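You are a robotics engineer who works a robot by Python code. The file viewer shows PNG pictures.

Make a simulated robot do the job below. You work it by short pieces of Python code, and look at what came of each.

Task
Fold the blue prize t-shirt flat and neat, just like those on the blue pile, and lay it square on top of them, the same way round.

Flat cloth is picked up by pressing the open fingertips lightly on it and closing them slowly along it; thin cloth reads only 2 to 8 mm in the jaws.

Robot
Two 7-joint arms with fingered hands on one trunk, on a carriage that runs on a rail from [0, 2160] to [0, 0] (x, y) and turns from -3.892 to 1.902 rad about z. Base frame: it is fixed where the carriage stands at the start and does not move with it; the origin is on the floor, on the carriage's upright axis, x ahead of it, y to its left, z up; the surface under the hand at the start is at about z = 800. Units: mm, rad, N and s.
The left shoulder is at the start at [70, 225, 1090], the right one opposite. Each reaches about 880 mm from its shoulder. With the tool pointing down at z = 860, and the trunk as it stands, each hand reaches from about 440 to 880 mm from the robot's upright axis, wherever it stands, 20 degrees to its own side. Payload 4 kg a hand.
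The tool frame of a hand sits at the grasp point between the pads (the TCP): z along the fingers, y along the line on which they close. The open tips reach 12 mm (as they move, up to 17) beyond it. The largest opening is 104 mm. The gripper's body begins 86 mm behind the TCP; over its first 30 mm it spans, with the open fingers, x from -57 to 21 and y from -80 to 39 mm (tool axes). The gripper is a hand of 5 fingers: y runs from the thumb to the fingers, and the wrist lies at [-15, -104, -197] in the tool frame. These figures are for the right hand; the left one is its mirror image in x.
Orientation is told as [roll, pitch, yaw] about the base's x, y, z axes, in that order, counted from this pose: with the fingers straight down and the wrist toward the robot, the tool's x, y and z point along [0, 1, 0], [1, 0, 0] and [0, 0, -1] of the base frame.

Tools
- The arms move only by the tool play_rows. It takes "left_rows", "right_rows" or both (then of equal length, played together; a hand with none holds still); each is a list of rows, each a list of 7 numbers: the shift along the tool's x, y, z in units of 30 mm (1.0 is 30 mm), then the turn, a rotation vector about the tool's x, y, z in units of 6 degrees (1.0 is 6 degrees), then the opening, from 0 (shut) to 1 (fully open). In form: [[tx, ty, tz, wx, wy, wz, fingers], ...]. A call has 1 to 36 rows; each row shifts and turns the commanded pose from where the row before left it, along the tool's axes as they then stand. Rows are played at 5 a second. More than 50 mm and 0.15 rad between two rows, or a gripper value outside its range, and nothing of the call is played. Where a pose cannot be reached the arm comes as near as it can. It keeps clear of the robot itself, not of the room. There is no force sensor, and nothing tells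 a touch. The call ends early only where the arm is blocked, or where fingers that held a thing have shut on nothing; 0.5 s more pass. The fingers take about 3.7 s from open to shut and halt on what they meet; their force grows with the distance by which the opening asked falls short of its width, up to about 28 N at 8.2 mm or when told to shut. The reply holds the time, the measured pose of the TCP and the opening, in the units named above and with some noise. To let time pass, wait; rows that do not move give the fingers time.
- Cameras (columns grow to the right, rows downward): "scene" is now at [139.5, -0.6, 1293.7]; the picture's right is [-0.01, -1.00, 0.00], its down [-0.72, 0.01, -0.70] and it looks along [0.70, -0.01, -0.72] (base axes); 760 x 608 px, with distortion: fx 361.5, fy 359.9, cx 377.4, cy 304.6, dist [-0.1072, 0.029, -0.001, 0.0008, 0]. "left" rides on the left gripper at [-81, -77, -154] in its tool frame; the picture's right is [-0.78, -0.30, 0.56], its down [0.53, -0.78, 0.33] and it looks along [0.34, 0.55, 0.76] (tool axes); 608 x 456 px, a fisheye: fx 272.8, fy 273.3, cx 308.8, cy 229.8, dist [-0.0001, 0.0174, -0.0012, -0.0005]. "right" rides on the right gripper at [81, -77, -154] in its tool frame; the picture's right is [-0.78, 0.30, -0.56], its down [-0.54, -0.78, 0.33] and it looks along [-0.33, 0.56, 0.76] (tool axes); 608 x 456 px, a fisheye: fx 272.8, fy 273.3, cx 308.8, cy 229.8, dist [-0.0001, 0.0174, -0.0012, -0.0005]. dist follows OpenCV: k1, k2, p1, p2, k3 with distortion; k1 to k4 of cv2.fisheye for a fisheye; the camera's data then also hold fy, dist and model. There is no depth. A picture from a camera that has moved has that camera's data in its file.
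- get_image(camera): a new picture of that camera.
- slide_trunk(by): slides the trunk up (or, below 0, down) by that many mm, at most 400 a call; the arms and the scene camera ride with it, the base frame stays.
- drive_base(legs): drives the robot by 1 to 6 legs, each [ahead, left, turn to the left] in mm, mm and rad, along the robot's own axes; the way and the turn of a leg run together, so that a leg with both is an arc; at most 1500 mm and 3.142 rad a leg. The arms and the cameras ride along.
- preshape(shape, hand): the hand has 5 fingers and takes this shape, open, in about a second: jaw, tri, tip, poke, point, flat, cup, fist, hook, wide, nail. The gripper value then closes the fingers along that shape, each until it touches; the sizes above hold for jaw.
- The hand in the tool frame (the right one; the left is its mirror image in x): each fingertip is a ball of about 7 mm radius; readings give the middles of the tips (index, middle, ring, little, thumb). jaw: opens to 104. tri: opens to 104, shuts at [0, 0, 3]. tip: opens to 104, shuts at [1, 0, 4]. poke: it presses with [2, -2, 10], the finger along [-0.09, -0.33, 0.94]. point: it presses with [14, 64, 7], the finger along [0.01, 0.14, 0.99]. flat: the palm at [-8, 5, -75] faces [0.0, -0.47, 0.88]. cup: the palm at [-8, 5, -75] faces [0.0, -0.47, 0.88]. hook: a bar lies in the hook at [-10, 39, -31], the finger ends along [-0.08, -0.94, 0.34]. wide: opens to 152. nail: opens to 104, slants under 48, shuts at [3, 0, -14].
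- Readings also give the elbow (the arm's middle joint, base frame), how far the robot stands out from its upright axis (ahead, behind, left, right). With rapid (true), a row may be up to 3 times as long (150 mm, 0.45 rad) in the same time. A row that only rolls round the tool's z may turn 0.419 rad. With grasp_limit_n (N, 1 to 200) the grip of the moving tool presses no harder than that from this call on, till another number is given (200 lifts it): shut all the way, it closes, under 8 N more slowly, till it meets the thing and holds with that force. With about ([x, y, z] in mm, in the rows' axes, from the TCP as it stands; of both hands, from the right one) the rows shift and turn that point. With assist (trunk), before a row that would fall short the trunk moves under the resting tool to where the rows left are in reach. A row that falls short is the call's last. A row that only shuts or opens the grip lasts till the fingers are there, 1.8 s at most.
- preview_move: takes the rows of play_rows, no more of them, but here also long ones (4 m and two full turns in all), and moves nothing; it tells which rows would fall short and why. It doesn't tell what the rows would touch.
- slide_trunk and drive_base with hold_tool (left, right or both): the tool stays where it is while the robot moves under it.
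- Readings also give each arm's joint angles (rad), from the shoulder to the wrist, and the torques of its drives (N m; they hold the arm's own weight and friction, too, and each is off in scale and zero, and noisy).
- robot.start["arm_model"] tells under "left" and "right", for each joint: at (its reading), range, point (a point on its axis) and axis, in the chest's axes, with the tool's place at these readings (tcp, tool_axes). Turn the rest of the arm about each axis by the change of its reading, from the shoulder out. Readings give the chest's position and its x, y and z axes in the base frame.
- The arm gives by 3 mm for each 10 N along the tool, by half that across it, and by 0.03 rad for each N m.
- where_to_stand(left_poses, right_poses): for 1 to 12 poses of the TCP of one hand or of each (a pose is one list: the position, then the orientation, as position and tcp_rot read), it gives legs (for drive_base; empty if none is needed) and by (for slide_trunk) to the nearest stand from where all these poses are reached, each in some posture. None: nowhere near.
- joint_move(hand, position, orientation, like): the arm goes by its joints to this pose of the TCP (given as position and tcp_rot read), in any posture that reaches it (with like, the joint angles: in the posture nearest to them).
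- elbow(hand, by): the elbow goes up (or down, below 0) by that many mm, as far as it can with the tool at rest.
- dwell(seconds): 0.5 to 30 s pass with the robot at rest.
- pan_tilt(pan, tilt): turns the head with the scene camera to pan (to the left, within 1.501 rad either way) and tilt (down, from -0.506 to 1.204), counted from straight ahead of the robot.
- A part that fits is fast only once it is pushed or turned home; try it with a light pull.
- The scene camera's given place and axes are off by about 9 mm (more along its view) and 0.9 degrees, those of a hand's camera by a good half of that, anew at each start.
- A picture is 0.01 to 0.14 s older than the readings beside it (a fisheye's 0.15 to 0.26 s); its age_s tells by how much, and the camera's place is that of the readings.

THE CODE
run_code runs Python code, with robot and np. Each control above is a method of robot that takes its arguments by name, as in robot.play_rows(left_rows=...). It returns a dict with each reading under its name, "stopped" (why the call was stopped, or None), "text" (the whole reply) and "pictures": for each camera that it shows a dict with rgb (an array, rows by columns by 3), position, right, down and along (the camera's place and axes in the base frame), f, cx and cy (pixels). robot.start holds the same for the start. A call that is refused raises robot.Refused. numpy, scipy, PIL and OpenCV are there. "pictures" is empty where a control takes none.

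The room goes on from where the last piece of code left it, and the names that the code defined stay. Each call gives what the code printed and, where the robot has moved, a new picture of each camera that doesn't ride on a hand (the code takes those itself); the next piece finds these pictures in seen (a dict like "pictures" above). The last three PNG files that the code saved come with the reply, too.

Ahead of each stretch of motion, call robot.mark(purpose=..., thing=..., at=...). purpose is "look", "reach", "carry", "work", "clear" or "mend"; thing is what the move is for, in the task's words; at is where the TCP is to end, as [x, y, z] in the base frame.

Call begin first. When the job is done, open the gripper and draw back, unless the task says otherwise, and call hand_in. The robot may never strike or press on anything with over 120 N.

Request:
begin()

```text
The code runs in /workdir/runs/start0.
t: 0.0
left_position: [607.3, 148.0, 1089.3]
left_tcp_rot: [0.0, 0.002, 0.0]
left_opening: 103.5
left_shape: jaw
left_fingertips: [[-6.5, 57.6, 2.9], [10.6, 59.4, 3.6], [28.4, 60.2, 0.1], [43.5, 56.3, -19.2], [0.5, -58.6, 1.8]]
left_joint angles: [1.581, 0.552, -0.972, 1.639, 1.044, -1.806, 0.86]
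left_joint torques: [17.88, -1.19, 6.95, -0.29, -0.66, 0.52, -0.07]
left_elbow: [368.0, 389.0, 1105.0]
right_position: [552.6, -240.5, 1056.9]
right_tcp_rot: [0.0, 0.0, 0.0]
right_opening: 103.8
right_shape: jaw
right_fingertips: [[6.2, 58.4, 2.8], [-10.9, 58.7, 3.7], [-27.8, 59.6, 0.1], [-43.2, 57.8, -18.8], [-0.3, -59.0, 1.3]]
right_joint angles: [1.405, 0.85, -0.819, 1.913, -2.025, 1.801, -2.33]
right_joint torques: [16.56, 2.66, 5.65, 0.66, -0.4, -0.67, 0.09]
right_elbow: [304.0, -471.0, 1065.0]
trunk travel left (down, up): [-585.0, 355.0]
robot x, y, heading: [-1.5, -0.5, 0.0]
stands out: [680.0, 230.0, 2380.0, 550.0]
chest position: [0.0, 0.1, 1090.2]
chest axes: [[1.0, 0.0, 0.0], [0.0, 1.0, 0.0], [0.0, 0.0, 1.0]]
head pan, tilt: [-0.009, 0.801]
at 0 s; pictures: scene
```

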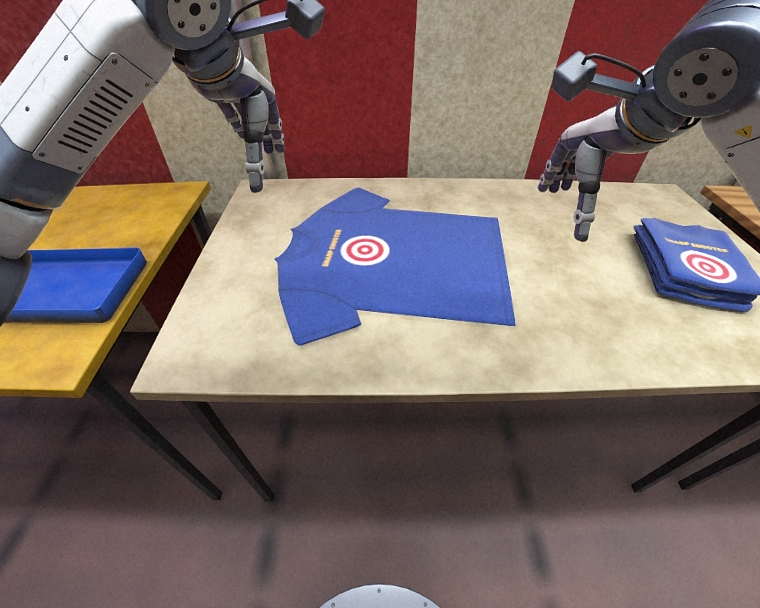

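```python
from PIL import Image
import cv2, json
print(robot.start.keys())
print(robot.start['arm_model'])
P={}
for c in ['scene','left','right']:
    r=robot.get_image(camera=c)
    p=r['pictures'][c]; P[c]=p
    print(c,{k:v for k,v in p.items() if k!='rgb'})
im=Image.fromarray(P['scene']['rgb'])
im.crop((600,180,760,340)).resize((960,960),Image.LANCZOS).save('a.png')
im.crop((250,160,550,370)).resize((1200,840),Image.LANCZOS).save('b.png')
Image.fromarray(np.hstack([P['left']['rgb'],P['right']['rgb']])).save('c.png')
```

```text
dict_keys(['stopped', 'text', 't', 'left_position', 'left_tcp_rot', 'left_opening', 'left_shape', 'left_fingertips', 'left_joint angles', 'left_joint torques', 'left_elbow', 'right_position', 'right_tcp_rot', 'right_opening', 'right_shape', 'right_fingertips', 'right_joint angles', 'right_joint torques', 'right_elbow', 'trunk travel left (down, up)', 'robot x, y, heading', 'stands out', 'chest position', 'chest axes', 'head pan, tilt', 'pictures', 'arm_model'])
{'left': {'at': [1.58127, 0.5517, -0.97162, 1.63904, 1.04336, -1.80659, 0.86062], 'range': [[-1.15192, 2.96706], [-0.40143, 2.56563], [-2.56563, 2.56563], [0.03491, 2.51327], [-2.86234, 2.86234], [-2.00713, 2.00713], [-3.00197, 3.00197]], 'point': [[70.0, 155.0, 0.0], [70.0, 225.0, 0.0], [156.8, 278.4, 0.9], [368.1, 389.1, 14.4], [423.3, 323.1, 73.4], [503.3, 162.6, 196.7], [536.3, 162.7, 152.7]], 'axis': [[0.0, -1.0, 0.0], [-0.0105, 0.0, 0.9999], [-0.8516, -0.5241, -0.009], [0.3043, -0.4803, -0.8226], [-0.3677, 0.7374, -0.5666], [-0.6062, -0.6521, -0.4553], [-0.5998, -0.001, 0.8001]], 'slides': [False, False, False, False, False, False, False], 'tcp': [607.3, 147.9, -0.8], 'tool_axes': [[-0.0007, 1.0, 0.0007], [1.0, 0.0007, -0.0025], [-0.0025, 0.0007, -1.0]]}, 'right': {'at': [1.40464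, 0.8498, -0.81821, 1.9134, -2.02458, 1.80205, -2.33001], 'range': [[-1.15192, 2.96706], [-0.40143, 2.56563], [-2.56563, 2.56563], [0.03491, 2.51327], [-2.86234, 2.86234], [-2.00713, 2.00713], [-3.00197, 3.00197]], 'point': [[70.0, -155.0, 0.0], [70.0, -225.0, 0.0], [136.4, -301.6, -11.1], [304.4, -470.7, -25.4], [361.7, -409.3, 36.5], [448.1, -255.7, 164.0], [481.2, -255.7, 120.1]], 'axis': [[0.0, -1.0, 0.0], [-0.1653, 0.0, -0.9862], [0.6511, -0.7511, -0.1091], [-0.3856, -0.4512, 0.8048], [0.397, 0.7062, 0.5862], [-0.5795, 0.6882, -0.4366], [0.6018, 0.0001, -0.7986]], 'slides': [False, False, False, False, False, False, False], 'tcp': [552.6, -240.7, -33.2], 'tool_axes': [[-0.0003, 1.0, -0.0001], [1.0, 0.0003, 0.0], [0.0, -0.0001, -1.0]]}}
scene {'position': array([ 1.3950e+02, -6.0000e-01,  1.2937e+03]), 'right': array([-0.0079, -1.    ,  0.    ]), 'down': array([-0.7183,  0.0056, -0.6957]), 'along': array([ 0.6957, -0.0055, -0.7183]), 'f': 361.5, 'cx': 377.4, 'cy': 304.6, 'fy': 359.9, 'dist': array([-0.1072,  0.029 , -0.001 ,  0.0008,  0.    ]), 'model': 'radial', 'age_s': 0.04}
left {'position': array([ 530.9,   66.2, 1244. ]), 'right': array([-0.2978, -0.7749, -0.5576]), 'down': array([-0.7777,  0.5357, -0.329 ]), 'along': array([ 0.5536,  0.3357, -0.7621]), 'f': 272.8, 'cx': 308.8, 'cy': 229.8, 'fy': 273.3, 'dist': array([-0.0001,  0.0174, -0.0012, -0.0005]), 'model': 'fisheye', 'age_s': 0.229}
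right {'position': array([ 476.2, -159.3, 1211. ]), 'right': array([ 0.296 , -0.777 ,  0.5557]), 'down': array([-0.7772, -0.5341, -0.3328]), 'along': array([ 0.5553, -0.3333, -0.7619]), 'f': 272.8, 'cx': 308.8, 'cy': 229.8, 'fy': 273.3, 'dist': array([-0.0001,  0.0174, -0.0012, -0.0005]), 'model': 'fisheye', 'age_s': 0.221}
at 0 s; pictures: a.png, b.png, c.png
```

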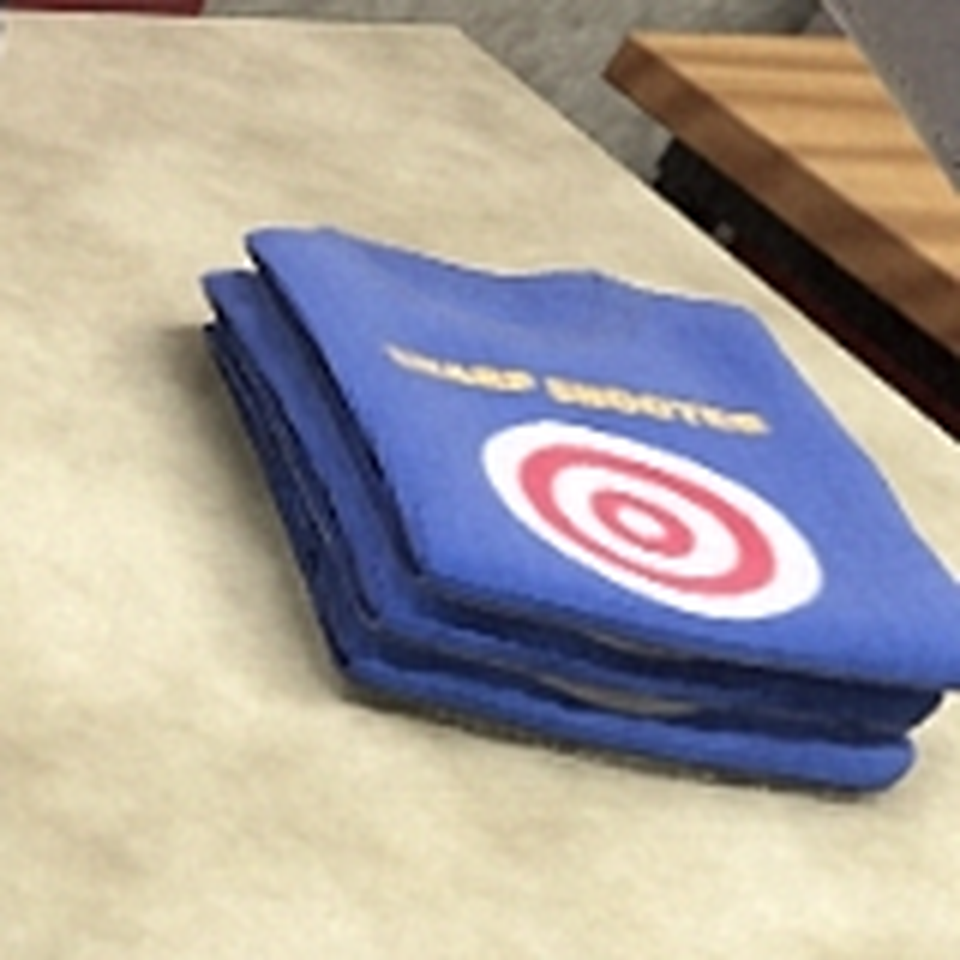

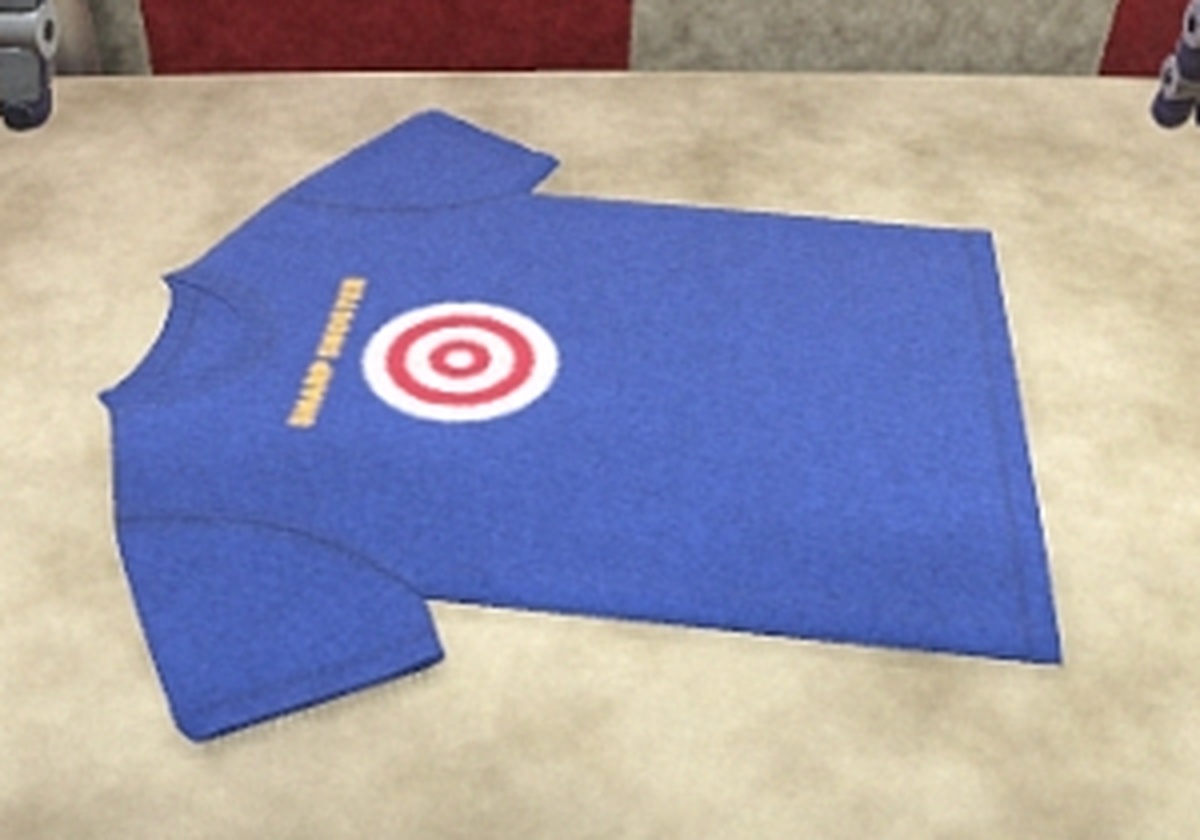

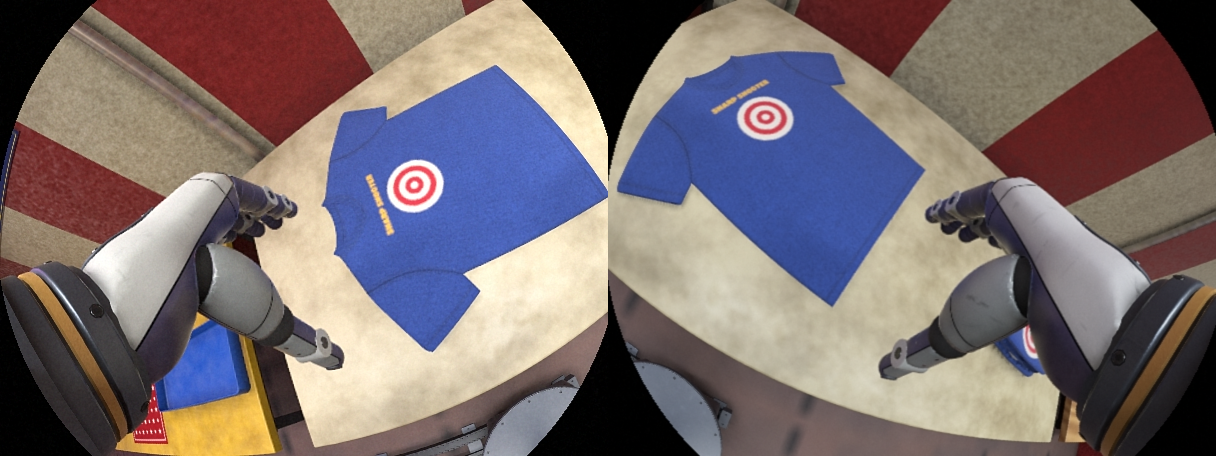

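```python
def ray(p,uv):
    uv=np.array(uv,float).reshape(-1,1,2)
    K=np.array([[p['f'],0,p['cx']],[0,p['fy'],p['cy']],[0,0,1]])
    if p['model']=='fisheye':
        n=cv2.fisheye.undistortPoints(uv,K,np.array(p['dist'],float)).reshape(-1,2)
    else:
        n=cv2.undistortPointsIter(uv,K,np.array(p['dist'],float),None,None,(cv2.TERM_CRITERIA_COUNT,50,0)).reshape(-1,2)
    d=n[:,:1]*p['right']+n[:,1:]*p['down']+p['along']
    return d/np.linalg.norm(d,axis=1,keepdims=True)
def onz(p,uv,z=800):
    d=ray(p,uv); o=np.array(p['position'])
    return o+d*((z-o[2])/d[:,2:3])
def proj(p,X):
    X=np.array(X,float).reshape(-1,3)-p['position']
    c=np.stack([X@p['right'],X@p['down'],X@p['along']],1)
    d=p['dist']
    if p['model']=='fisheye':
        r=np.hypot(c[:,0],c[:,1])+1e-9; th=np.arctan2(r,c[:,2])
        td=th*(1+d[0]*th**2+d[1]*th**4+d[2]*th**6+d[3]*th**8)
        x=c[:,0]/r*td; y=c[:,1]/r*td
    else:
        a=c[:,0]/c[:,2]; b=c[:,1]/c[:,2]; r2=a*a+b*b
        k=1+d[0]*r2+d[1]*r2**2+d[4]*r2**3
        x=a*k+2*d[2]*a*b+d[3]*(r2+2*a*a); y=b*k+d[2]*(r2+2*b*b)+2*d[3]*a*b
        x=np.where(c[:,2]>0,x,-99)
    return np.stack([x*p['f']+p['cx'],y*p['fy']+p['cy']],1)
def tri(obs):
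    A=np.zeros((3,3));b=np.zeros(3)
    for p,uv in obs:
        d=ray(p,uv)[0];M=np.eye(3)-np.outer(d,d);A+=M;b+=M@p['position']
    X=np.linalg.solve(A,b)
    return X,[float(np.linalg.norm(np.cross(X-p['position'],ray(p,uv)[0]))) for p,uv in obs]
def top(p,z=800,xr=(350,1050),yr=(-800,400),s=1.0,grid=True):
    xs=np.arange(xr[1],xr[0],-1/s); ys=np.arange(yr[1],yr[0],-1/s)
    Y,X=np.meshgrid(ys,xs)
    uv=proj(p,np.stack([X.ravel(),Y.ravel(),np.full(X.size,z)],1)).astype(np.float32)
    o=cv2.remap(np.ascontiguousarray(p['rgb']),uv[:,0].reshape(X.shape),uv[:,1].reshape(X.shape),cv2.INTER_CUBIC)
    if grid:
        ov=o.copy()
        for x in range(int(np.ceil(xr[0]/50))*50,xr[1],50):
            r=int((xr[1]-x)*s); cv2.line(ov,(0,r),(o.shape[1],r),(0,0,0),1); cv2.putText(o,str(x),(2,r-2),0,0.4,(255,255,0),1);cv2.putText(ov,str(x),(2,r-2),0,0.4,(255,255,0),1)
        for y in range(int(np.ceil(yr[0]/50))*50,yr[1],50):
            c=int((yr[1]-y)*s); cv2.line(ov,(c,0),(c,o.shape[0]),(0,0,0),1); cv2.putText(o,str(y),(c+2,12),0,0.4,(255,255,0),1);cv2.putText(ov,str(y),(c+2,12),0,0.4,(255,255,0),1)
        o=cv2.addWeighted(o,0.75,ov,0.25,0)
    return o
def save(a,n): Image.fromarray(a).save(n)
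S,Lc,Rc=P['scene'],P['left'],P['right']
pts={'target':[(364.8,249.8),(415,185),(157,118)],'hemnear':[(515,325.5),(606,203),(225,306)],'hemfar':[(497.5,218),(496,66),(316,171)],'nearslv':[(299,345),(432,351),(10,191)]}
for k,v in pts.items():
    print(k,tri(list(zip([S,Lc,Rc],v))),[onz(p,u)[0].round(0) for p,u in zip([S,Lc,Rc],v)])
save(top(S),'a.png')
robot.mark(purpose='look',thing='the blue pile',at=[552,-240,1057])
r=robot.pan_tilt(pan=-0.75,tilt=0.65)
S2=robot.get_image(camera='scene')['pictures']['scene']
save(top(S2,xr=(350,1050),yr=(-1100,100)),'b.png')
```

```text
target (array([796.27859772,  27.28073037, 796.38028617]), [4.794605992155614, 4.8475003045835745, 4.570985898689069]) [array([789.,  22., 800.]), array([799.,  29., 800.]), array([789.,  28., 800.])]
hemnear (array([ 569.78134707, -255.34036291,  784.30612731]), [7.435179088706495, 8.761603612146693, 1.4591740430901305]) [array([ 562., -255.,  800.]), array([ 566., -234.,  800.]), array([ 567., -253.,  800.])]
hemfar (array([ 937.2483454 , -312.03647945,  789.60363357]), [4.920898627620998, 2.0611083880072947, 4.234053114596734]) [array([ 922., -311.,  800.]), array([ 930., -303.,  800.]), array([ 923., -304.,  800.])]
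nearslv (array([526.43363905, 138.68955327, 795.38759972]), [5.57366400152947, 5.396511620313057, 4.806174944656759]) [array([521., 132., 800.]), array([531., 141., 800.]), array([522., 138., 800.])]
at 2 s; pictures: scene, a.png, b.png
```

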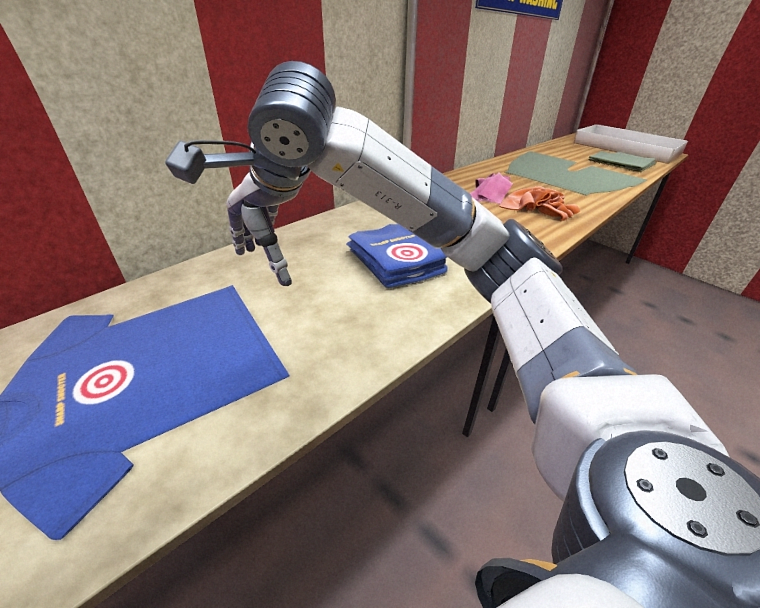

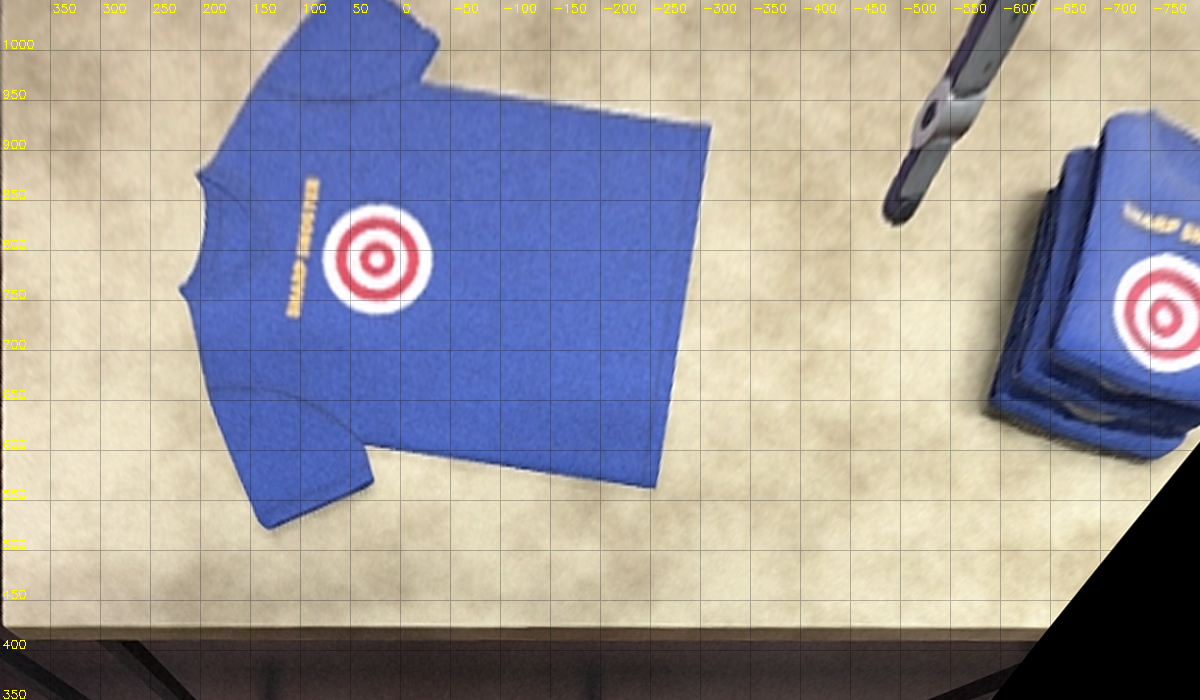

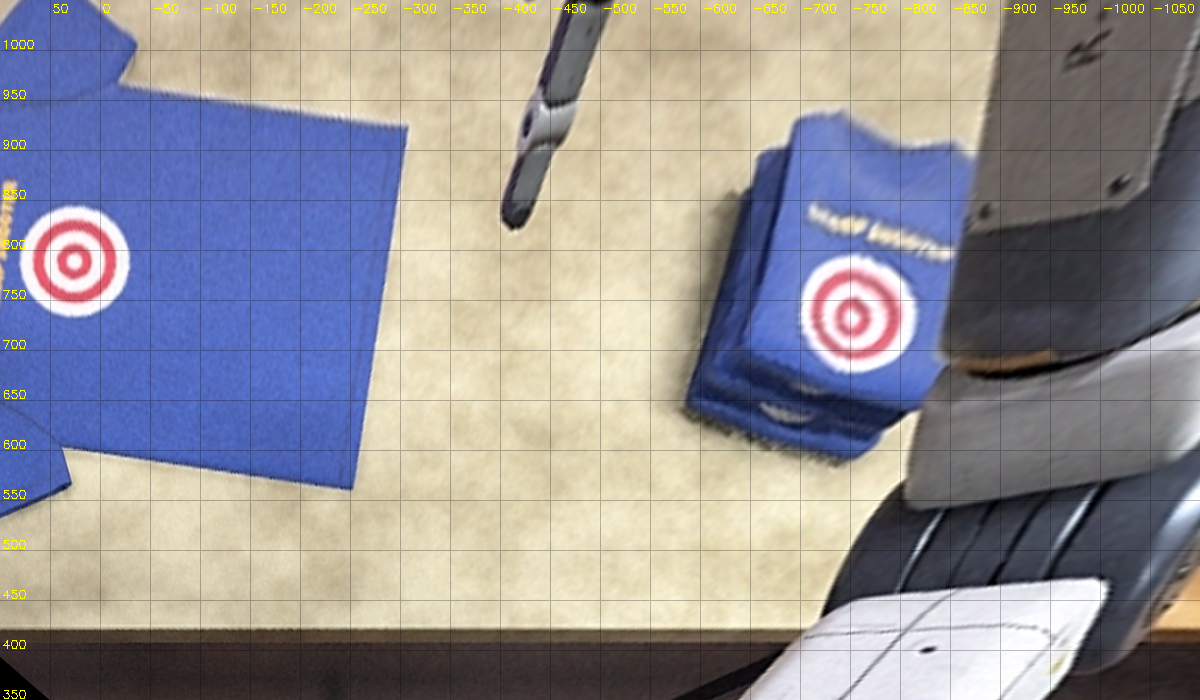

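```python
def avg(cam,n=6):
    ps=[robot.get_image(camera=cam)['pictures'][cam] for i in range(n)]
    p=dict(ps[-1]); p['rgb']=np.mean([q['rgb'].astype(float) for q in ps],0).round().astype(np.uint8); return p
S2=avg('scene')
Image.fromarray(S2['rgb']).crop((335,205,465,305)).resize((1300,1000),Image.BICUBIC).save('a.png')
save(top(S,z=838,xr=(550,950),yr=(-900,-500),s=2.5),'b.png')
save(top(S,z=800,xr=(400,1200),yr=(-450,450),s=1.3),'c.png')
```

```text
at 2 s; pictures: a.png, b.png, c.png
```

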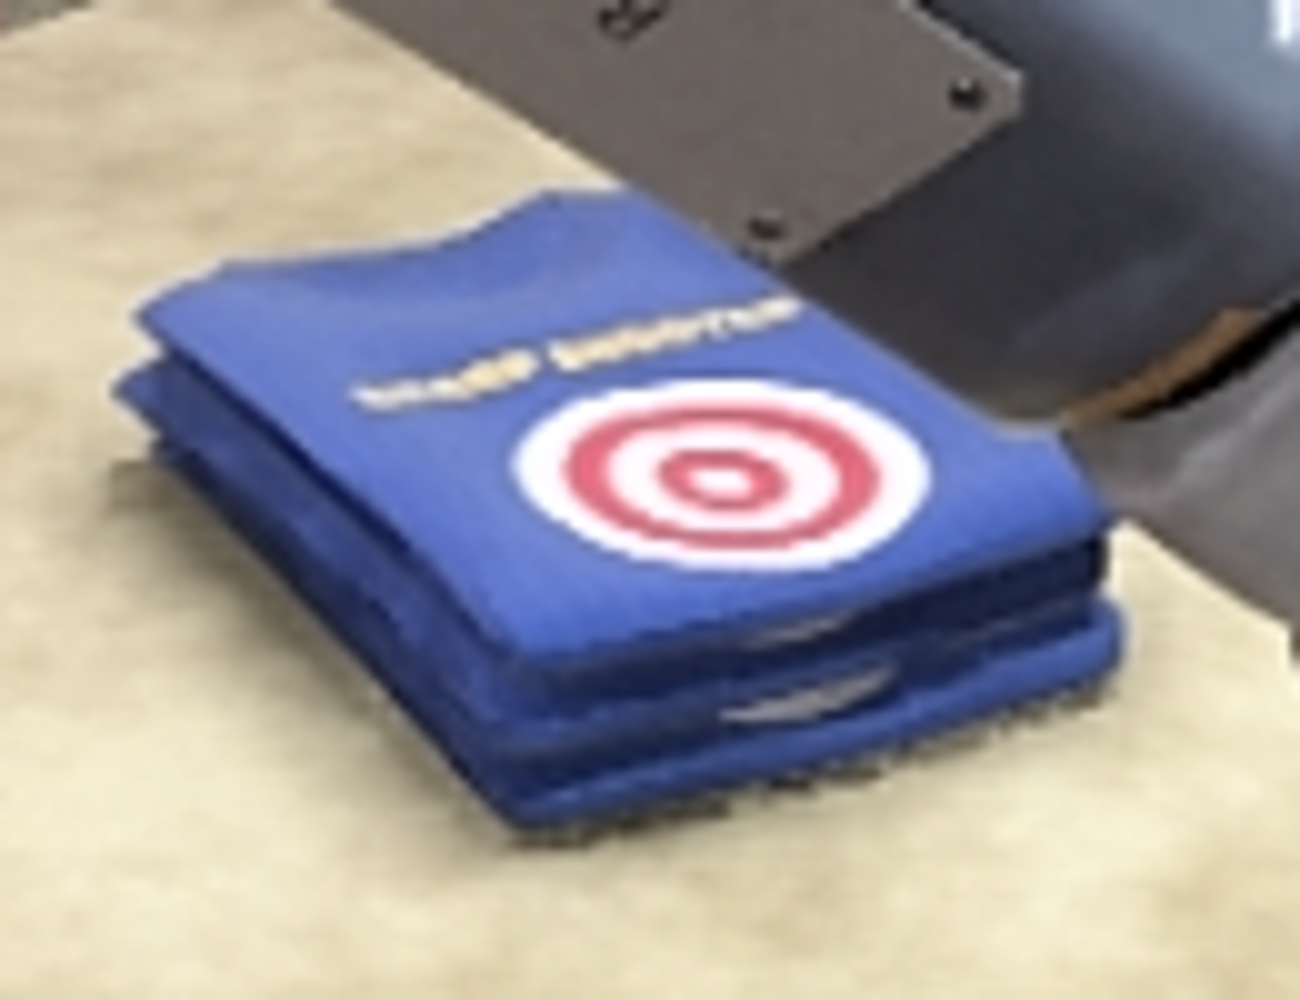

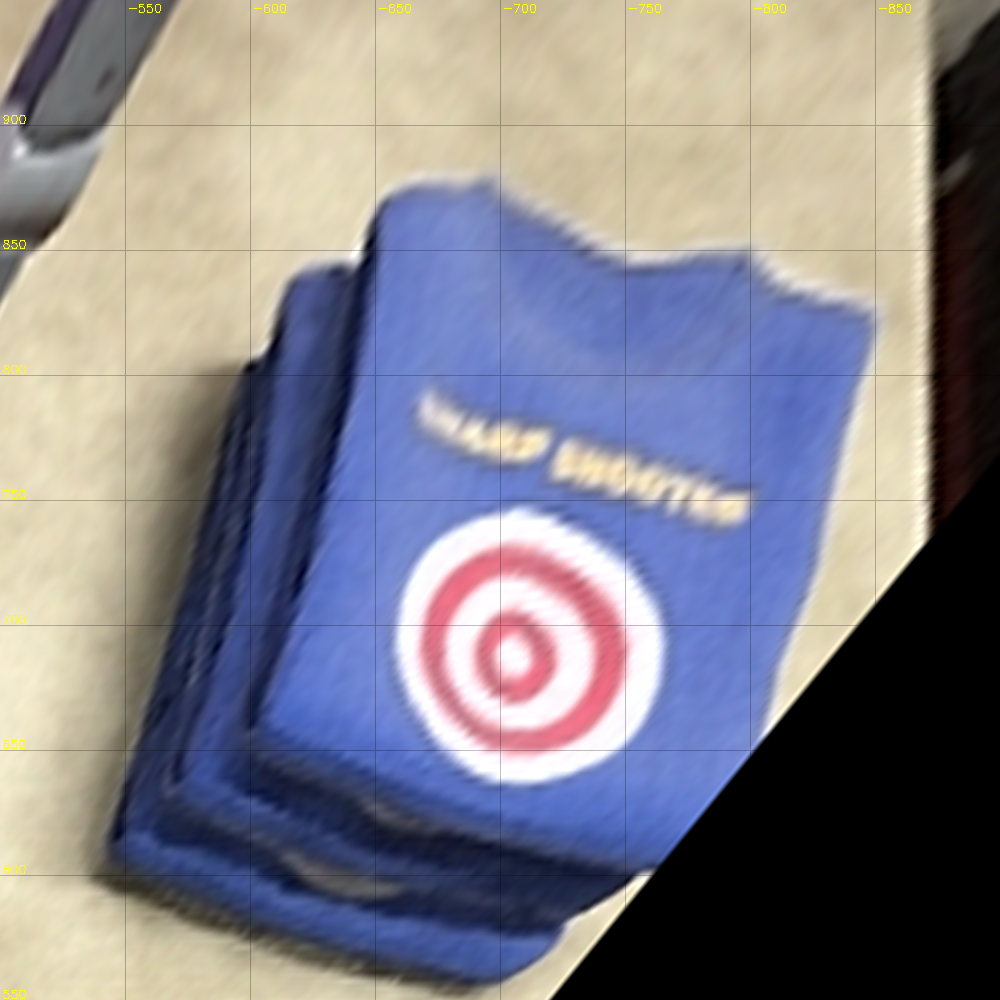

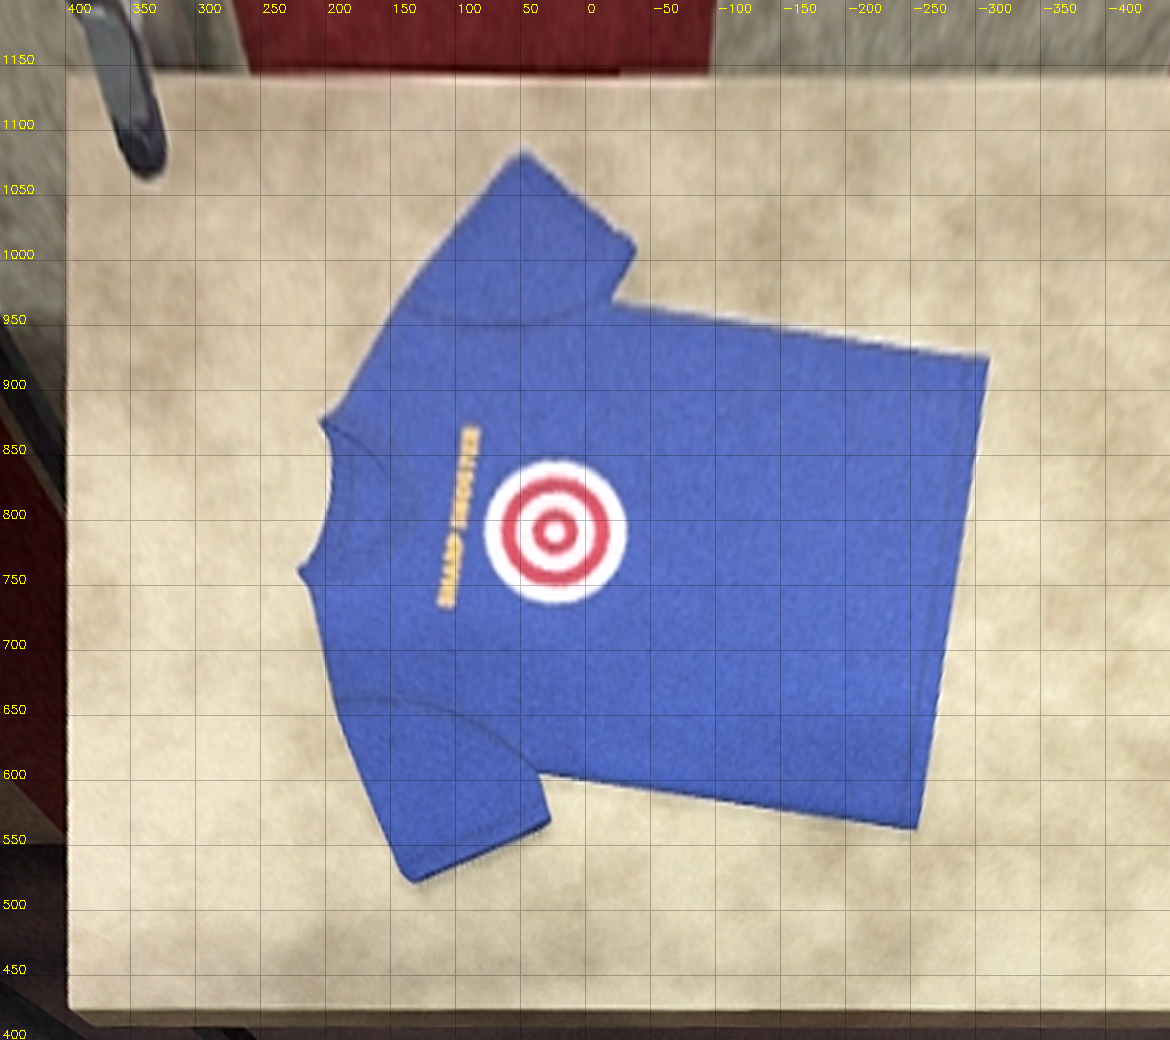

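```python
from scipy.spatial.transform import Rotation as Rot, Slerp
from scipy.optimize import least_squares
R0=np.array([[0,1,0],[1,0,0],[0,0,-1.]]).T
def Rrpy(r): return Rot.from_euler('xyz',r).as_matrix()@R0
def rpy(R): return Rot.from_matrix(R@R0.T).as_euler('xyz')
def Rw(yaw=0,tilt=0,side=0):
    # degrees; tilt>0: fingers lean toward tool +y (away from wrist); side: lean about tool y
    return Rot.from_euler('z',yaw,degrees=True).as_matrix()@Rot.from_euler('y',-tilt,degrees=True).as_matrix()@Rot.from_euler('x',side,degrees=True).as_matrix()@R0
AM=robot.start['arm_model']
def fk(h,q,full=False):
    m=AM[h];R=np.eye(3);t=np.zeros(3);pts=[]
    for i in range(7):
        a=np.array(m['axis'][i]);a=a/np.linalg.norm(a);p=np.array(m['point'][i])
        pts.append(R@p+t)
        Ri=Rot.from_rotvec(a*(q[i]-m['at'][i])).as_matrix()
        t=R@(p-Ri@p)+t;R=R@Ri
    o=(R@np.array(m['tcp'])+t,R@np.array(m['tool_axes']).T)
    return o+(pts,) if full else o
def ik(h,p,R,base=(0,0,1090),q0=None):
    y,th,z=base;Rb=Rot.from_euler('z',th).as_matrix()
    pc=Rb.T@(np.array(p)-[0,y,z]);Rc=Rb.T@R
    rg=np.array(AM[h]['range']);q0=np.array(AM[h]['at'] if q0 is None else q0)
    q0=np.clip(q0,rg[:,0]+.04,rg[:,1]-.04)
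    def f(q):
        a,b=fk(h,q);return np.r_[a-pc,200*Rot.from_matrix(b.T@Rc).as_rotvec(),0.5*(q-q0)]
    s=least_squares(f,q0,bounds=(rg[:,0]+.03,rg[:,1]-.03),max_nfev=60)
    return s.x,np.linalg.norm(s.fun[:6])
print(Rw(0,30)[:,2],Rw(0,0,30)[:,2])
for p,R in [([740,-725,860],Rw(-44,15)),([625,-695,860],Rw(-15,30)),([790,-738,1070],Rw(-15,62)),([850,-755,1070],Rw(-30,62)),([850,-755,860],Rw(0,0))]:
    r=robot.where_to_stand(right_poses=[list(p)+list(rpy(R))]); print(p,r['text'])
for h,p,R in [('left',[430,300,1180],Rw(0,45)),('right',[400,-170,1180],Rw(0,45)),('left',[430,300,1180],Rw(0,25)),('left',[800,300,815],Rw(-8,0)),('right',[740,-170,815],Rw(-8,0)),('left',[450,230,815],Rw(-8,0)),('right',[480,-140,815],Rw(-8,0))]:
    q,e=ik(h,p,R);print(h,p,q.round(2),round(e,1))
```

```text
[ 0.5        0.        -0.8660254] [ 0.         0.5       -0.8660254]
[740, -725, 860] legs: None
by: None
[625, -695, 860] legs: [[0.0, 0.0, 0.262]]
by: -100.0
[790, -738, 1070] legs: None
by: None
[850, -755, 1070] legs: None
by: None
[850, -755, 860] legs: None
by: None
left [430, 300, 1180] [ 1.29  1.57 -0.46  2.48  1.13 -1.23  0.98] 13.7
right [400, -170, 1180] [ 2.74  0.95 -1.79  2.48 -1.88  1.46 -1.59] 36.3
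left [430, 300, 1180] [ 1.6   1.29 -0.62  2.31  1.33 -1.67  0.88] 0.0
left [800, 300, 815] [ 1.29  0.41 -0.99  0.61  1.07 -0.96 -0.04] 0.0
right [740, -170, 815] [ 1.19  0.42 -1.11  1.17 -2.47  1.24 -2.31] 0.0
left [450, 230, 815] [ 0.99  1.21 -1.23  2.35  0.73 -1.21  1.07] 0.0
right [480, -140, 815] [ 1.    0.76 -1.22  2.24 -2.58  1.69 -1.74] 0.0
at 2 s; pictures: scene
```

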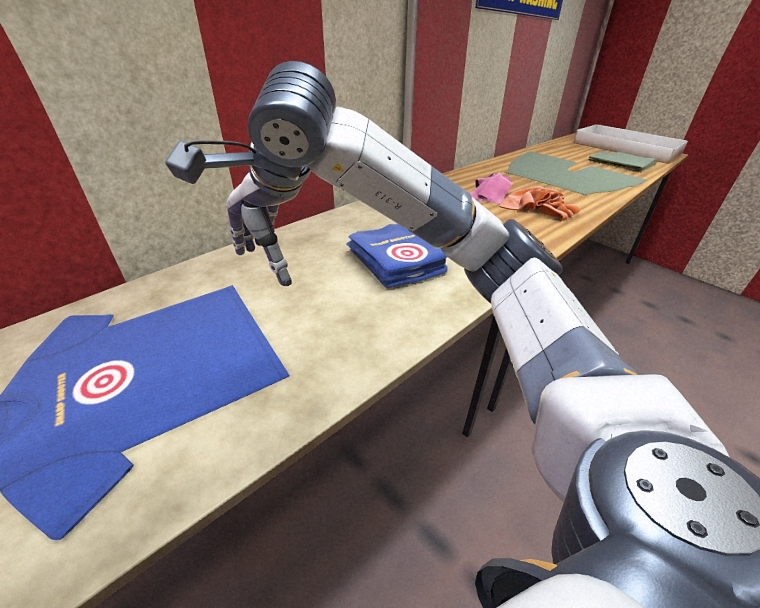

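```python
def rows_from(p0,Ra,poses):
    rows=[];p=np.array(p0,float);R=Ra
    for (pn,Rn,g) in poses:
        d=R.T@(np.array(pn)-p)/30; w=Rot.from_matrix(R.T@Rn).as_rotvec()/np.radians(6)
        rows.append([float(v) for v in np.r_[d,w,g]]);p=np.array(pn,float);R=Rn
    return rows
st=robot.start
CMD={h:[np.array(st[h+'_position'],float),Rrpy(st[h+'_tcp_rot']),1.0] for h in ['left','right']}
sh=np.array([70,-225,1090.]);d=np.array([np.cos(-.6),np.sin(-.6),0])
poses=[(sh+d*r,Rw(np.degrees(-.6),62),1) for r in [700,800,840,850,860,865,870,875,880,885,890]]
r=robot.preview_move(right_rows=rows_from(*CMD['right'][:2],poses));print(r['text'])
Rup=Rw(np.degrees(-.6),62)
Rup=Rot.from_rotvec(d*np.pi).as_matrix()@Rup
for th in [0,.26,.45]:
    for p,R in [([790,-738,1070],Rw(-15,62)),([770,-733,1070],Rw(-15,62)),([810,-743,1070],Rw(-25,62)),([650,-700,860],Rw(-15,45)),([650,-700,860],Rot.from_euler('z',-15,degrees=True).as_matrix()@Rot.from_euler('x',180,degrees=True).as_matrix()@Rw(0,100))]:
        q,e=ik('right',p,R,(0,th,1090));print(th,p,q.round(2),round(e,1))
```

```text
right hand would fall short: row 1, 2, 3, 4, 5, 6, 7, 8, 9, 10, 11 (row 1: joint 5 at its end (1 is at the shoulder); short by 87.0 mm and 0.297 rad; no clear posture reaches the last pose from here; with assist the robot looks for a place from which the rows are in reach)
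right fingertips at the last pose, as now bent (base frame): [[832.0, -739.0, 1140.0], [824.0, -754.0, 1140.0], [811.0, -766.0, 1142.0], [788.0, -768.0, 1149.0], [783.0, -713.0, 1037.0]]
0 [790, -738, 1070] [ 1.52  0.8  -1.46  0.12 -2.76 -0.4  -2.01] 22.4
0 [770, -733, 1070] [ 1.52  0.82 -1.46  0.12 -2.81 -0.46 -1.96] 6.6
0 [810, -743, 1070] [ 1.5   0.73 -1.06  0.12 -2.79 -0.21 -2.37] 26.0
0 [650, -700, 860] [ 0.63  1.26 -0.78  1.03 -2.25 -0.11 -2.63] 0.0
0 [650, -700, 860] [ 1.38  0.79 -2.54  0.06 -2.83 -0.9  -2.97] 236.1
0.26 [790, -738, 1070] [ 1.49  1.15 -1.46  0.12 -2.82 -0.53 -1.9 ] 4.2
0.26 [770, -733, 1070] [ 1.37  1.36 -1.33  0.5  -2.72 -0.38 -2.03] 0.0
0.26 [810, -743, 1070] [ 1.48  1.09 -1.26  0.12 -2.79 -0.32 -2.13] 2.8
0.26 [650, -700, 860] [ 0.99  1.67 -1.69  1.12 -1.52 -0.47 -2.84] 0.0
0.26 [650, -700, 860] [-1.12  2.54 -0.68  1.24 -2.83  0.01 -2.97] 131.4
0.45 [790, -738, 1070] [ 1.38  1.41 -1.38  0.12 -2.83 -0.6  -1.86] 2.6
0.45 [770, -733, 1070] [ 1.04  1.63 -1.27  0.52 -2.37 -0.47 -2.11] 0.0
0.45 [810, -743, 1070] [ 1.32  1.41 -1.25  0.27 -2.62 -0.32 -2.15] 0.0
0.45 [650, -700, 860] [ 1.84  2.03 -2.18  1.09 -2.21 -0.31 -2.49] 0.0
0.45 [650, -700, 860] [-1.12  2.38 -0.84  1.3  -2.83  0.11 -2.97] 138.5
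at 2 s; pictures: scene
```

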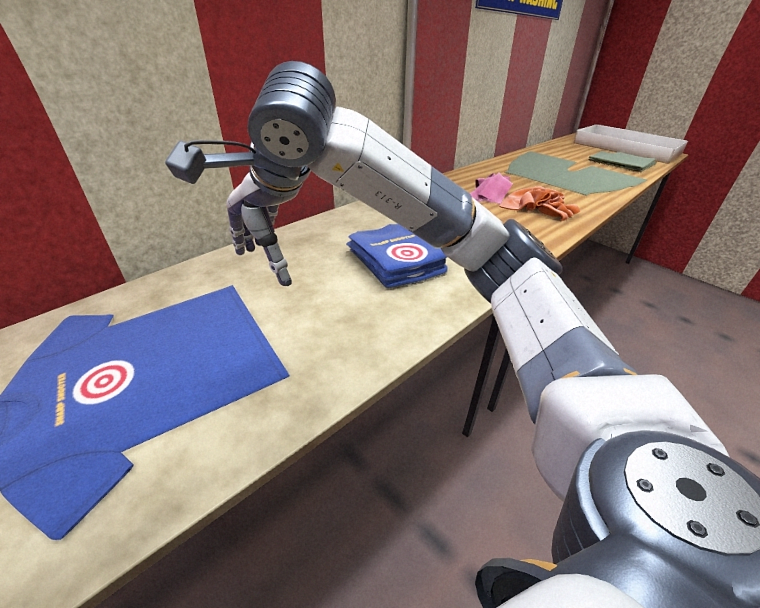

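```python
sh=np.array([70,225,1090.]);a=.3;d=np.array([np.cos(a),np.sin(a),0])
poses=[(sh+d*r,Rw(np.degrees(a),62),1) for r in [700,800,840,850,860,865,870,875,880,885,890]]
r=robot.preview_move(left_rows=rows_from(*CMD['left'][:2],poses));print(r['text']);print(r.keys())
qn=[1.4,.85,-.82,1.9,1.12,-1.8,.81]
for th in [.26,.45]:
    for p,R in [([790,-738,1070],Rw(-15,62)),([650,-700,860],Rw(-15,45))]:
        q,e=ik('right',p,R,(0,th,1090),qn);print(th,p,q.round(2),round(e,1))
for th in [-1.6,-1.8,-2.0]:
    for p,R in [([790,-738,1070],Rw(-15,62)),([650,-700,860],Rw(-15,45))]:
        q,e=ik('left',p,R,(0,th,1090));print('L',th,p,q.round(2),round(e,1))
```

```text
left hand would fall short: row 10, 11 (row 10: the arm is stretched; short by 4.0 mm and 0.0 rad; no clear posture reaches the last pose from here; with assist the robot looks for a place from which the rows are in reach)
left fingertips at the last pose, as now bent (base frame): [[950.0, 491.0, 1140.0], [946.0, 508.0, 1140.0], [938.0, 523.0, 1143.0], [917.0, 532.0, 1149.0], [895.0, 481.0, 1037.0]]
dict_keys(['stopped', 'text', 'left hand would fall short', 'left fingertips at the last pose, as now bent (base frame)', 'pictures'])
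0.26 [790, -738, 1070] [ 1.42  1.14 -0.88  0.12 -0.26  0.53  1.31] 4.2
0.26 [650, -700, 860] [ 0.98  1.67 -1.69  1.12  1.62  0.47  0.3 ] 0.0
0.45 [790, -738, 1070] [-1.12  1.75  0.    0.25  1.59  0.65  1.11] 3.7
0.45 [650, -700, 860] [ 2.    2.11 -2.14  1.23 -1.57 -0.1   2.97] 22.6
L -1.6 [790, -738, 1070] [ 1.49  0.63 -0.93  0.12 -0.82 -0.75  1.73] 22.4
L -1.6 [650, -700, 860] [ 1.19  0.8  -1.36  0.83 -0.06 -1.34  1.77] 0.0
L -1.8 [790, -738, 1070] [ 1.49  0.89 -1.17  0.13 -0.57 -0.78  1.74] 1.6
L -1.8 [650, -700, 860] [ 1.08  1.15 -1.35  1.06  0.04 -1.4   1.85] 0.0
L -2.0 [790, -738, 1070] [ 1.43  1.34 -1.43  0.51 -0.24 -0.92  1.73] 0.0
L -2.0 [650, -700, 860] [ 0.99  1.47 -1.45  1.18  0.19 -1.38  2.  ] 0.0
at 2 s; pictures: scene
```

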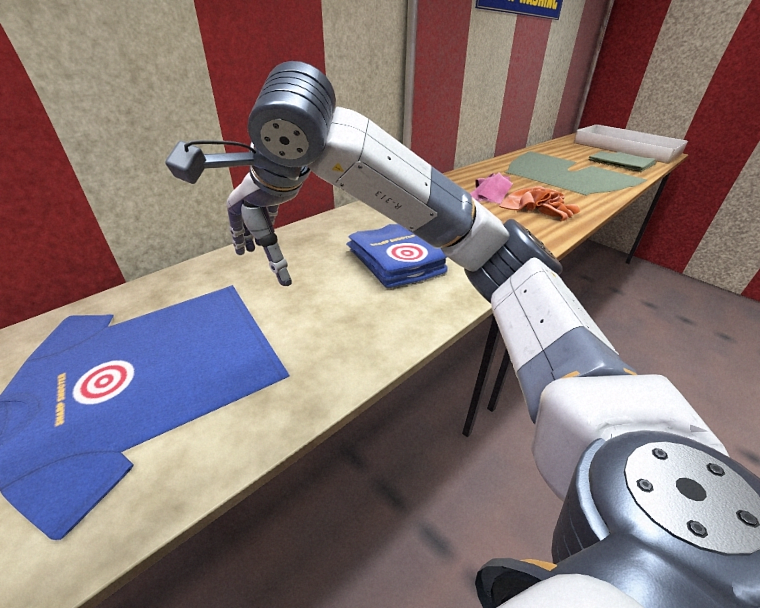

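```python
def wrist(h,p,R): return np.array(p)+R@np.array([-15 if h=='right' else 15,-104,-197.])
def shoulder(h,base):
    y,th,z=base; return np.array([0,y,z])+Rot.from_euler('z',th).apply([70,225 if h=='left' else -225,0])
for dg in [8.7,14]:
    a=np.radians(dg);es=np.array([np.sin(a),np.cos(a),0]);et=np.array([np.cos(a),-np.sin(a),0])
    Fp=np.array([810,280,815.]);O=Fp-455*es-98*et
    W=lambda s,t:O+s*es+t*et
    print('diag',dg,'tip',W(383,-284).round(),'hem',W(0,-183).round(),'neck',W(501,-58).round())
    for side in [20,30]:
      best=[]
      for by in range(0,300,20):
        for th in np.arange(-.5,.5,.05):
            b=(by,th,1050);ds=[]
            for s in [15,485]:
                ds.append(np.linalg.norm(wrist('left',W(s,70),Rw(-80-dg,0,side))-shoulder('left',b)))
                ds.append(np.linalg.norm(wrist('right',W(s,-70),Rw(80-dg,0,-side))-shoulder('right',b)))
            best.append((round(max(ds)),by,round(th,2),np.round(ds)))
      best.sort(key=lambda x:x[0]);print(side,best[0],[x for x in best if x[1]==0][0])
print(Rw(-90,0,30)[:,2],Rw(90,0,-30)[:,2])
q=AM['right']['at']
for p,R in [([600,-110,815],Rw(0)),([600,-110,815],Rw(40,0,-10)),([600,-110,815],Rw(75,0,-25)),([620,100,1000],Rw(75,0,-25)),([640,300,825],Rw(75,0,-30))]:
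    q,e=ik('right',p,R,(60,0,1060),q);print(p,q.round(2),round(e,1))
```

```text
diag 8.7 tip [422. 267. 815.] hem [ 463. -127.  815.] neck [663. 349. 815.]
20 (664, 120, np.float64(-0.2), array([664., 482., 626., 656.])) (690, 0, np.float64(-0.0), array([652., 426., 690., 690.]))
30 (639, 120, np.float64(-0.2), array([639., 451., 595., 638.])) (670, 0, np.float64(0.05), array([636., 387., 670., 666.]))
diag 14 tip [422. 303. 815.] hem [427. -94. 815.] neck [670. 362. 815.]
20 (655, 140, np.float64(-0.15), array([655., 425., 647., 646.])) (705, 0, np.float64(-0.0), array([619., 385., 704., 705.]))
30 (629, 160, np.float64(-0.2), array([629., 411., 604., 629.])) (685, 0, np.float64(0.05), array([601., 348., 685., 685.]))
[ 5.00000000e-01  1.11022302e-16 -8.66025404e-01] [ 5.00000000e-01 -1.11022302e-16 -8.66025404e-01]
[600, -110, 815] [ 1.12  0.74 -1.12  1.85 -2.4   1.42 -2.15] 0.0
[600, -110, 815] [ 1.51  0.86 -1.64  1.81 -2.01  0.9  -2.8 ] 0.0
[600, -110, 815] [ 2.11  0.68 -2.54  1.86 -2.05  0.16 -2.97] 14.1
[620, 100, 1000] [ 2.26  0.26 -2.16  1.67 -1.57  0.49 -2.97] 29.8
[640, 300, 825] [ 1.84 -0.36 -2.28  1.   -1.57  0.41 -2.97] 4.4
at 2 s; pictures: none, as the robot has not moved
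```

```python
dg=8.7;a=np.radians(dg);es=np.array([np.sin(a),np.cos(a),0]);et=np.array([np.cos(a),-np.sin(a),0])
O=np.array([745.,-282,800]);W=lambda s,t,z=800:O+s*es+t*et+[0,0,z-800]
print(W(24,-98),W(455,-98))
pr=W(24,-98,1000)+[-30,0,0]
qn=[1.3,.6,-1.0,1.5,0.9,-1.5,.8]
q1,e=ik('right',pr,Rw(-dg),(0,0,1090),qn);print(q1.round(2),e)
q0=np.array(AM['right']['at'])
for u in np.linspace(0,1,11):
    p,R=fk('right',q0+(q1-q0)*u);print(round(u,1),(p+[0,0,1090]).round(),R[:,2].round(2))
q=q1
for p,R in [([600,-110,815],Rw(0)),([600,-110,815],Rw(40,0,-10)),([600,-110,815],Rw(75,0,-25)),([620,100,1000],Rw(75,0,-25)),([640,300,825],Rw(75,0,-30))]:
    q,e=ik('right',p,R,(120,-.2,1060),q);print(p,q.round(2),round(e,1))
```

```text
[ 651.75785878 -243.45258633  800.        ] [716.95127231 182.58827888 800.        ]
[ 1.36  0.77 -0.95  1.73  0.93 -1.68  0.87] 0.00047983937559939845
0.0 [ 553. -241. 1057.] [ 0. -0. -1.]
0.1 [ 545. -136. 1082.] [-0.07  0.51 -0.85]
0.2 [ 523.  -60. 1150.] [-0.22  0.89 -0.41]
0.3 [ 515.  -33. 1242.] [-0.25  0.95  0.2 ]
0.4 [ 539.  -56. 1325.] [-0.05  0.69  0.72]
0.5 [ 594. -112. 1365.] [0.34 0.26 0.91]
0.6 [ 661. -175. 1347.] [ 0.73 -0.15  0.67]
0.7 [ 712. -223. 1274.] [ 0.92 -0.36  0.13]
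0.8 [ 724. -247. 1173.] [ 0.81 -0.35 -0.46]
0.9 [ 691. -250. 1073.] [ 0.45 -0.19 -0.87]
1.0 [ 622. -243. 1000.] [-0.  0. -1.]
[600, -110, 815] [ 1.14  0.56 -1.12  1.66  0.77 -1.34  0.78] 0.0
[600, -110, 815] [ 1.15  0.61 -1.11  1.6   1.09 -1.13 -0.06] 0.0
[600, -110, 815] [ 1.1   0.66 -1.06  1.59  1.36 -1.03 -0.89] 0.0
[620, 100, 1000] [ 1.52  0.15 -1.1   1.39  1.28 -1.26 -0.48] 0.0
[640, 300, 825] [ 1.32 -0.35 -1.36  0.91  0.92 -0.89 -0.37] 0.0
at 2 s; pictures: none, as the robot has not moved
```

```python
robot.mark(purpose='look',thing='the blue prize t-shirt',at=[552,-240,1057])
robot.pan_tilt(pan=0.0,tilt=0.8)
robot.mark(purpose='reach',thing='the blue prize t-shirt (hem)',at=[float(v) for v in pr])
try:
    r=robot.joint_move(hand='right',position=[float(v) for v in pr],orientation=[float(v) for v in rpy(Rw(-dg))],like=[float(v) for v in q1])
    print(r['text'])
except robot.Refused as e: print('refused',e)
```

```text
t: 8.5
left_position: [607.3, 148.0, 1089.4]
left_tcp_rot: [0.0, 0.002, 0.0]
left_opening: 103.5
left_shape: jaw
left_fingertips: [[-6.5, 57.6, 2.9], [10.6, 59.4, 3.6], [28.4, 60.2, 0.1], [43.5, 56.3, -19.2], [0.5, -58.6, 1.8]]
left_joint angles: [1.581, 0.552, -0.972, 1.641, 1.044, -1.806, 0.86]
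left_joint torques: [17.26, -0.68, 6.73, -0.12, -0.69, 0.5, 0.04]
left_elbow: [368.0, 389.0, 1105.0]
right_position: [622.1, -243.7, 1000.2]
right_tcp_rot: [-0.002, -0.005, -0.157]
right_opening: 103.8
right_shape: jaw
right_fingertips: [[6.2, 58.4, 2.8], [-10.9, 58.7, 3.7], [-27.8, 59.6, 0.1], [-43.2, 57.8, -18.8], [-0.3, -59.0, 1.3]]
right_joint angles: [1.339, 0.759, -0.918, 1.731, 0.909, -1.695, 0.866]
right_joint torques: [17.62, 2.21, 6.19, 1.21, -0.44, 0.46, -0.07]
right_elbow: [324.0, -447.0, 1043.0]
trunk travel left (down, up): [-585.0, 355.0]
robot x, y, heading: [-1.5, -0.5, 0.0]
stands out: [700.0, 230.0, 2380.0, 530.0]
chest position: [0.0, 0.2, 1090.6]
chest axes: [[1.0, 0.0, 0.0], [0.0, 1.0, -0.0001], [0.0, 0.0001, 1.0]]
head pan, tilt: [-0.002, 0.801]
at 9 s; pictures: scene
```

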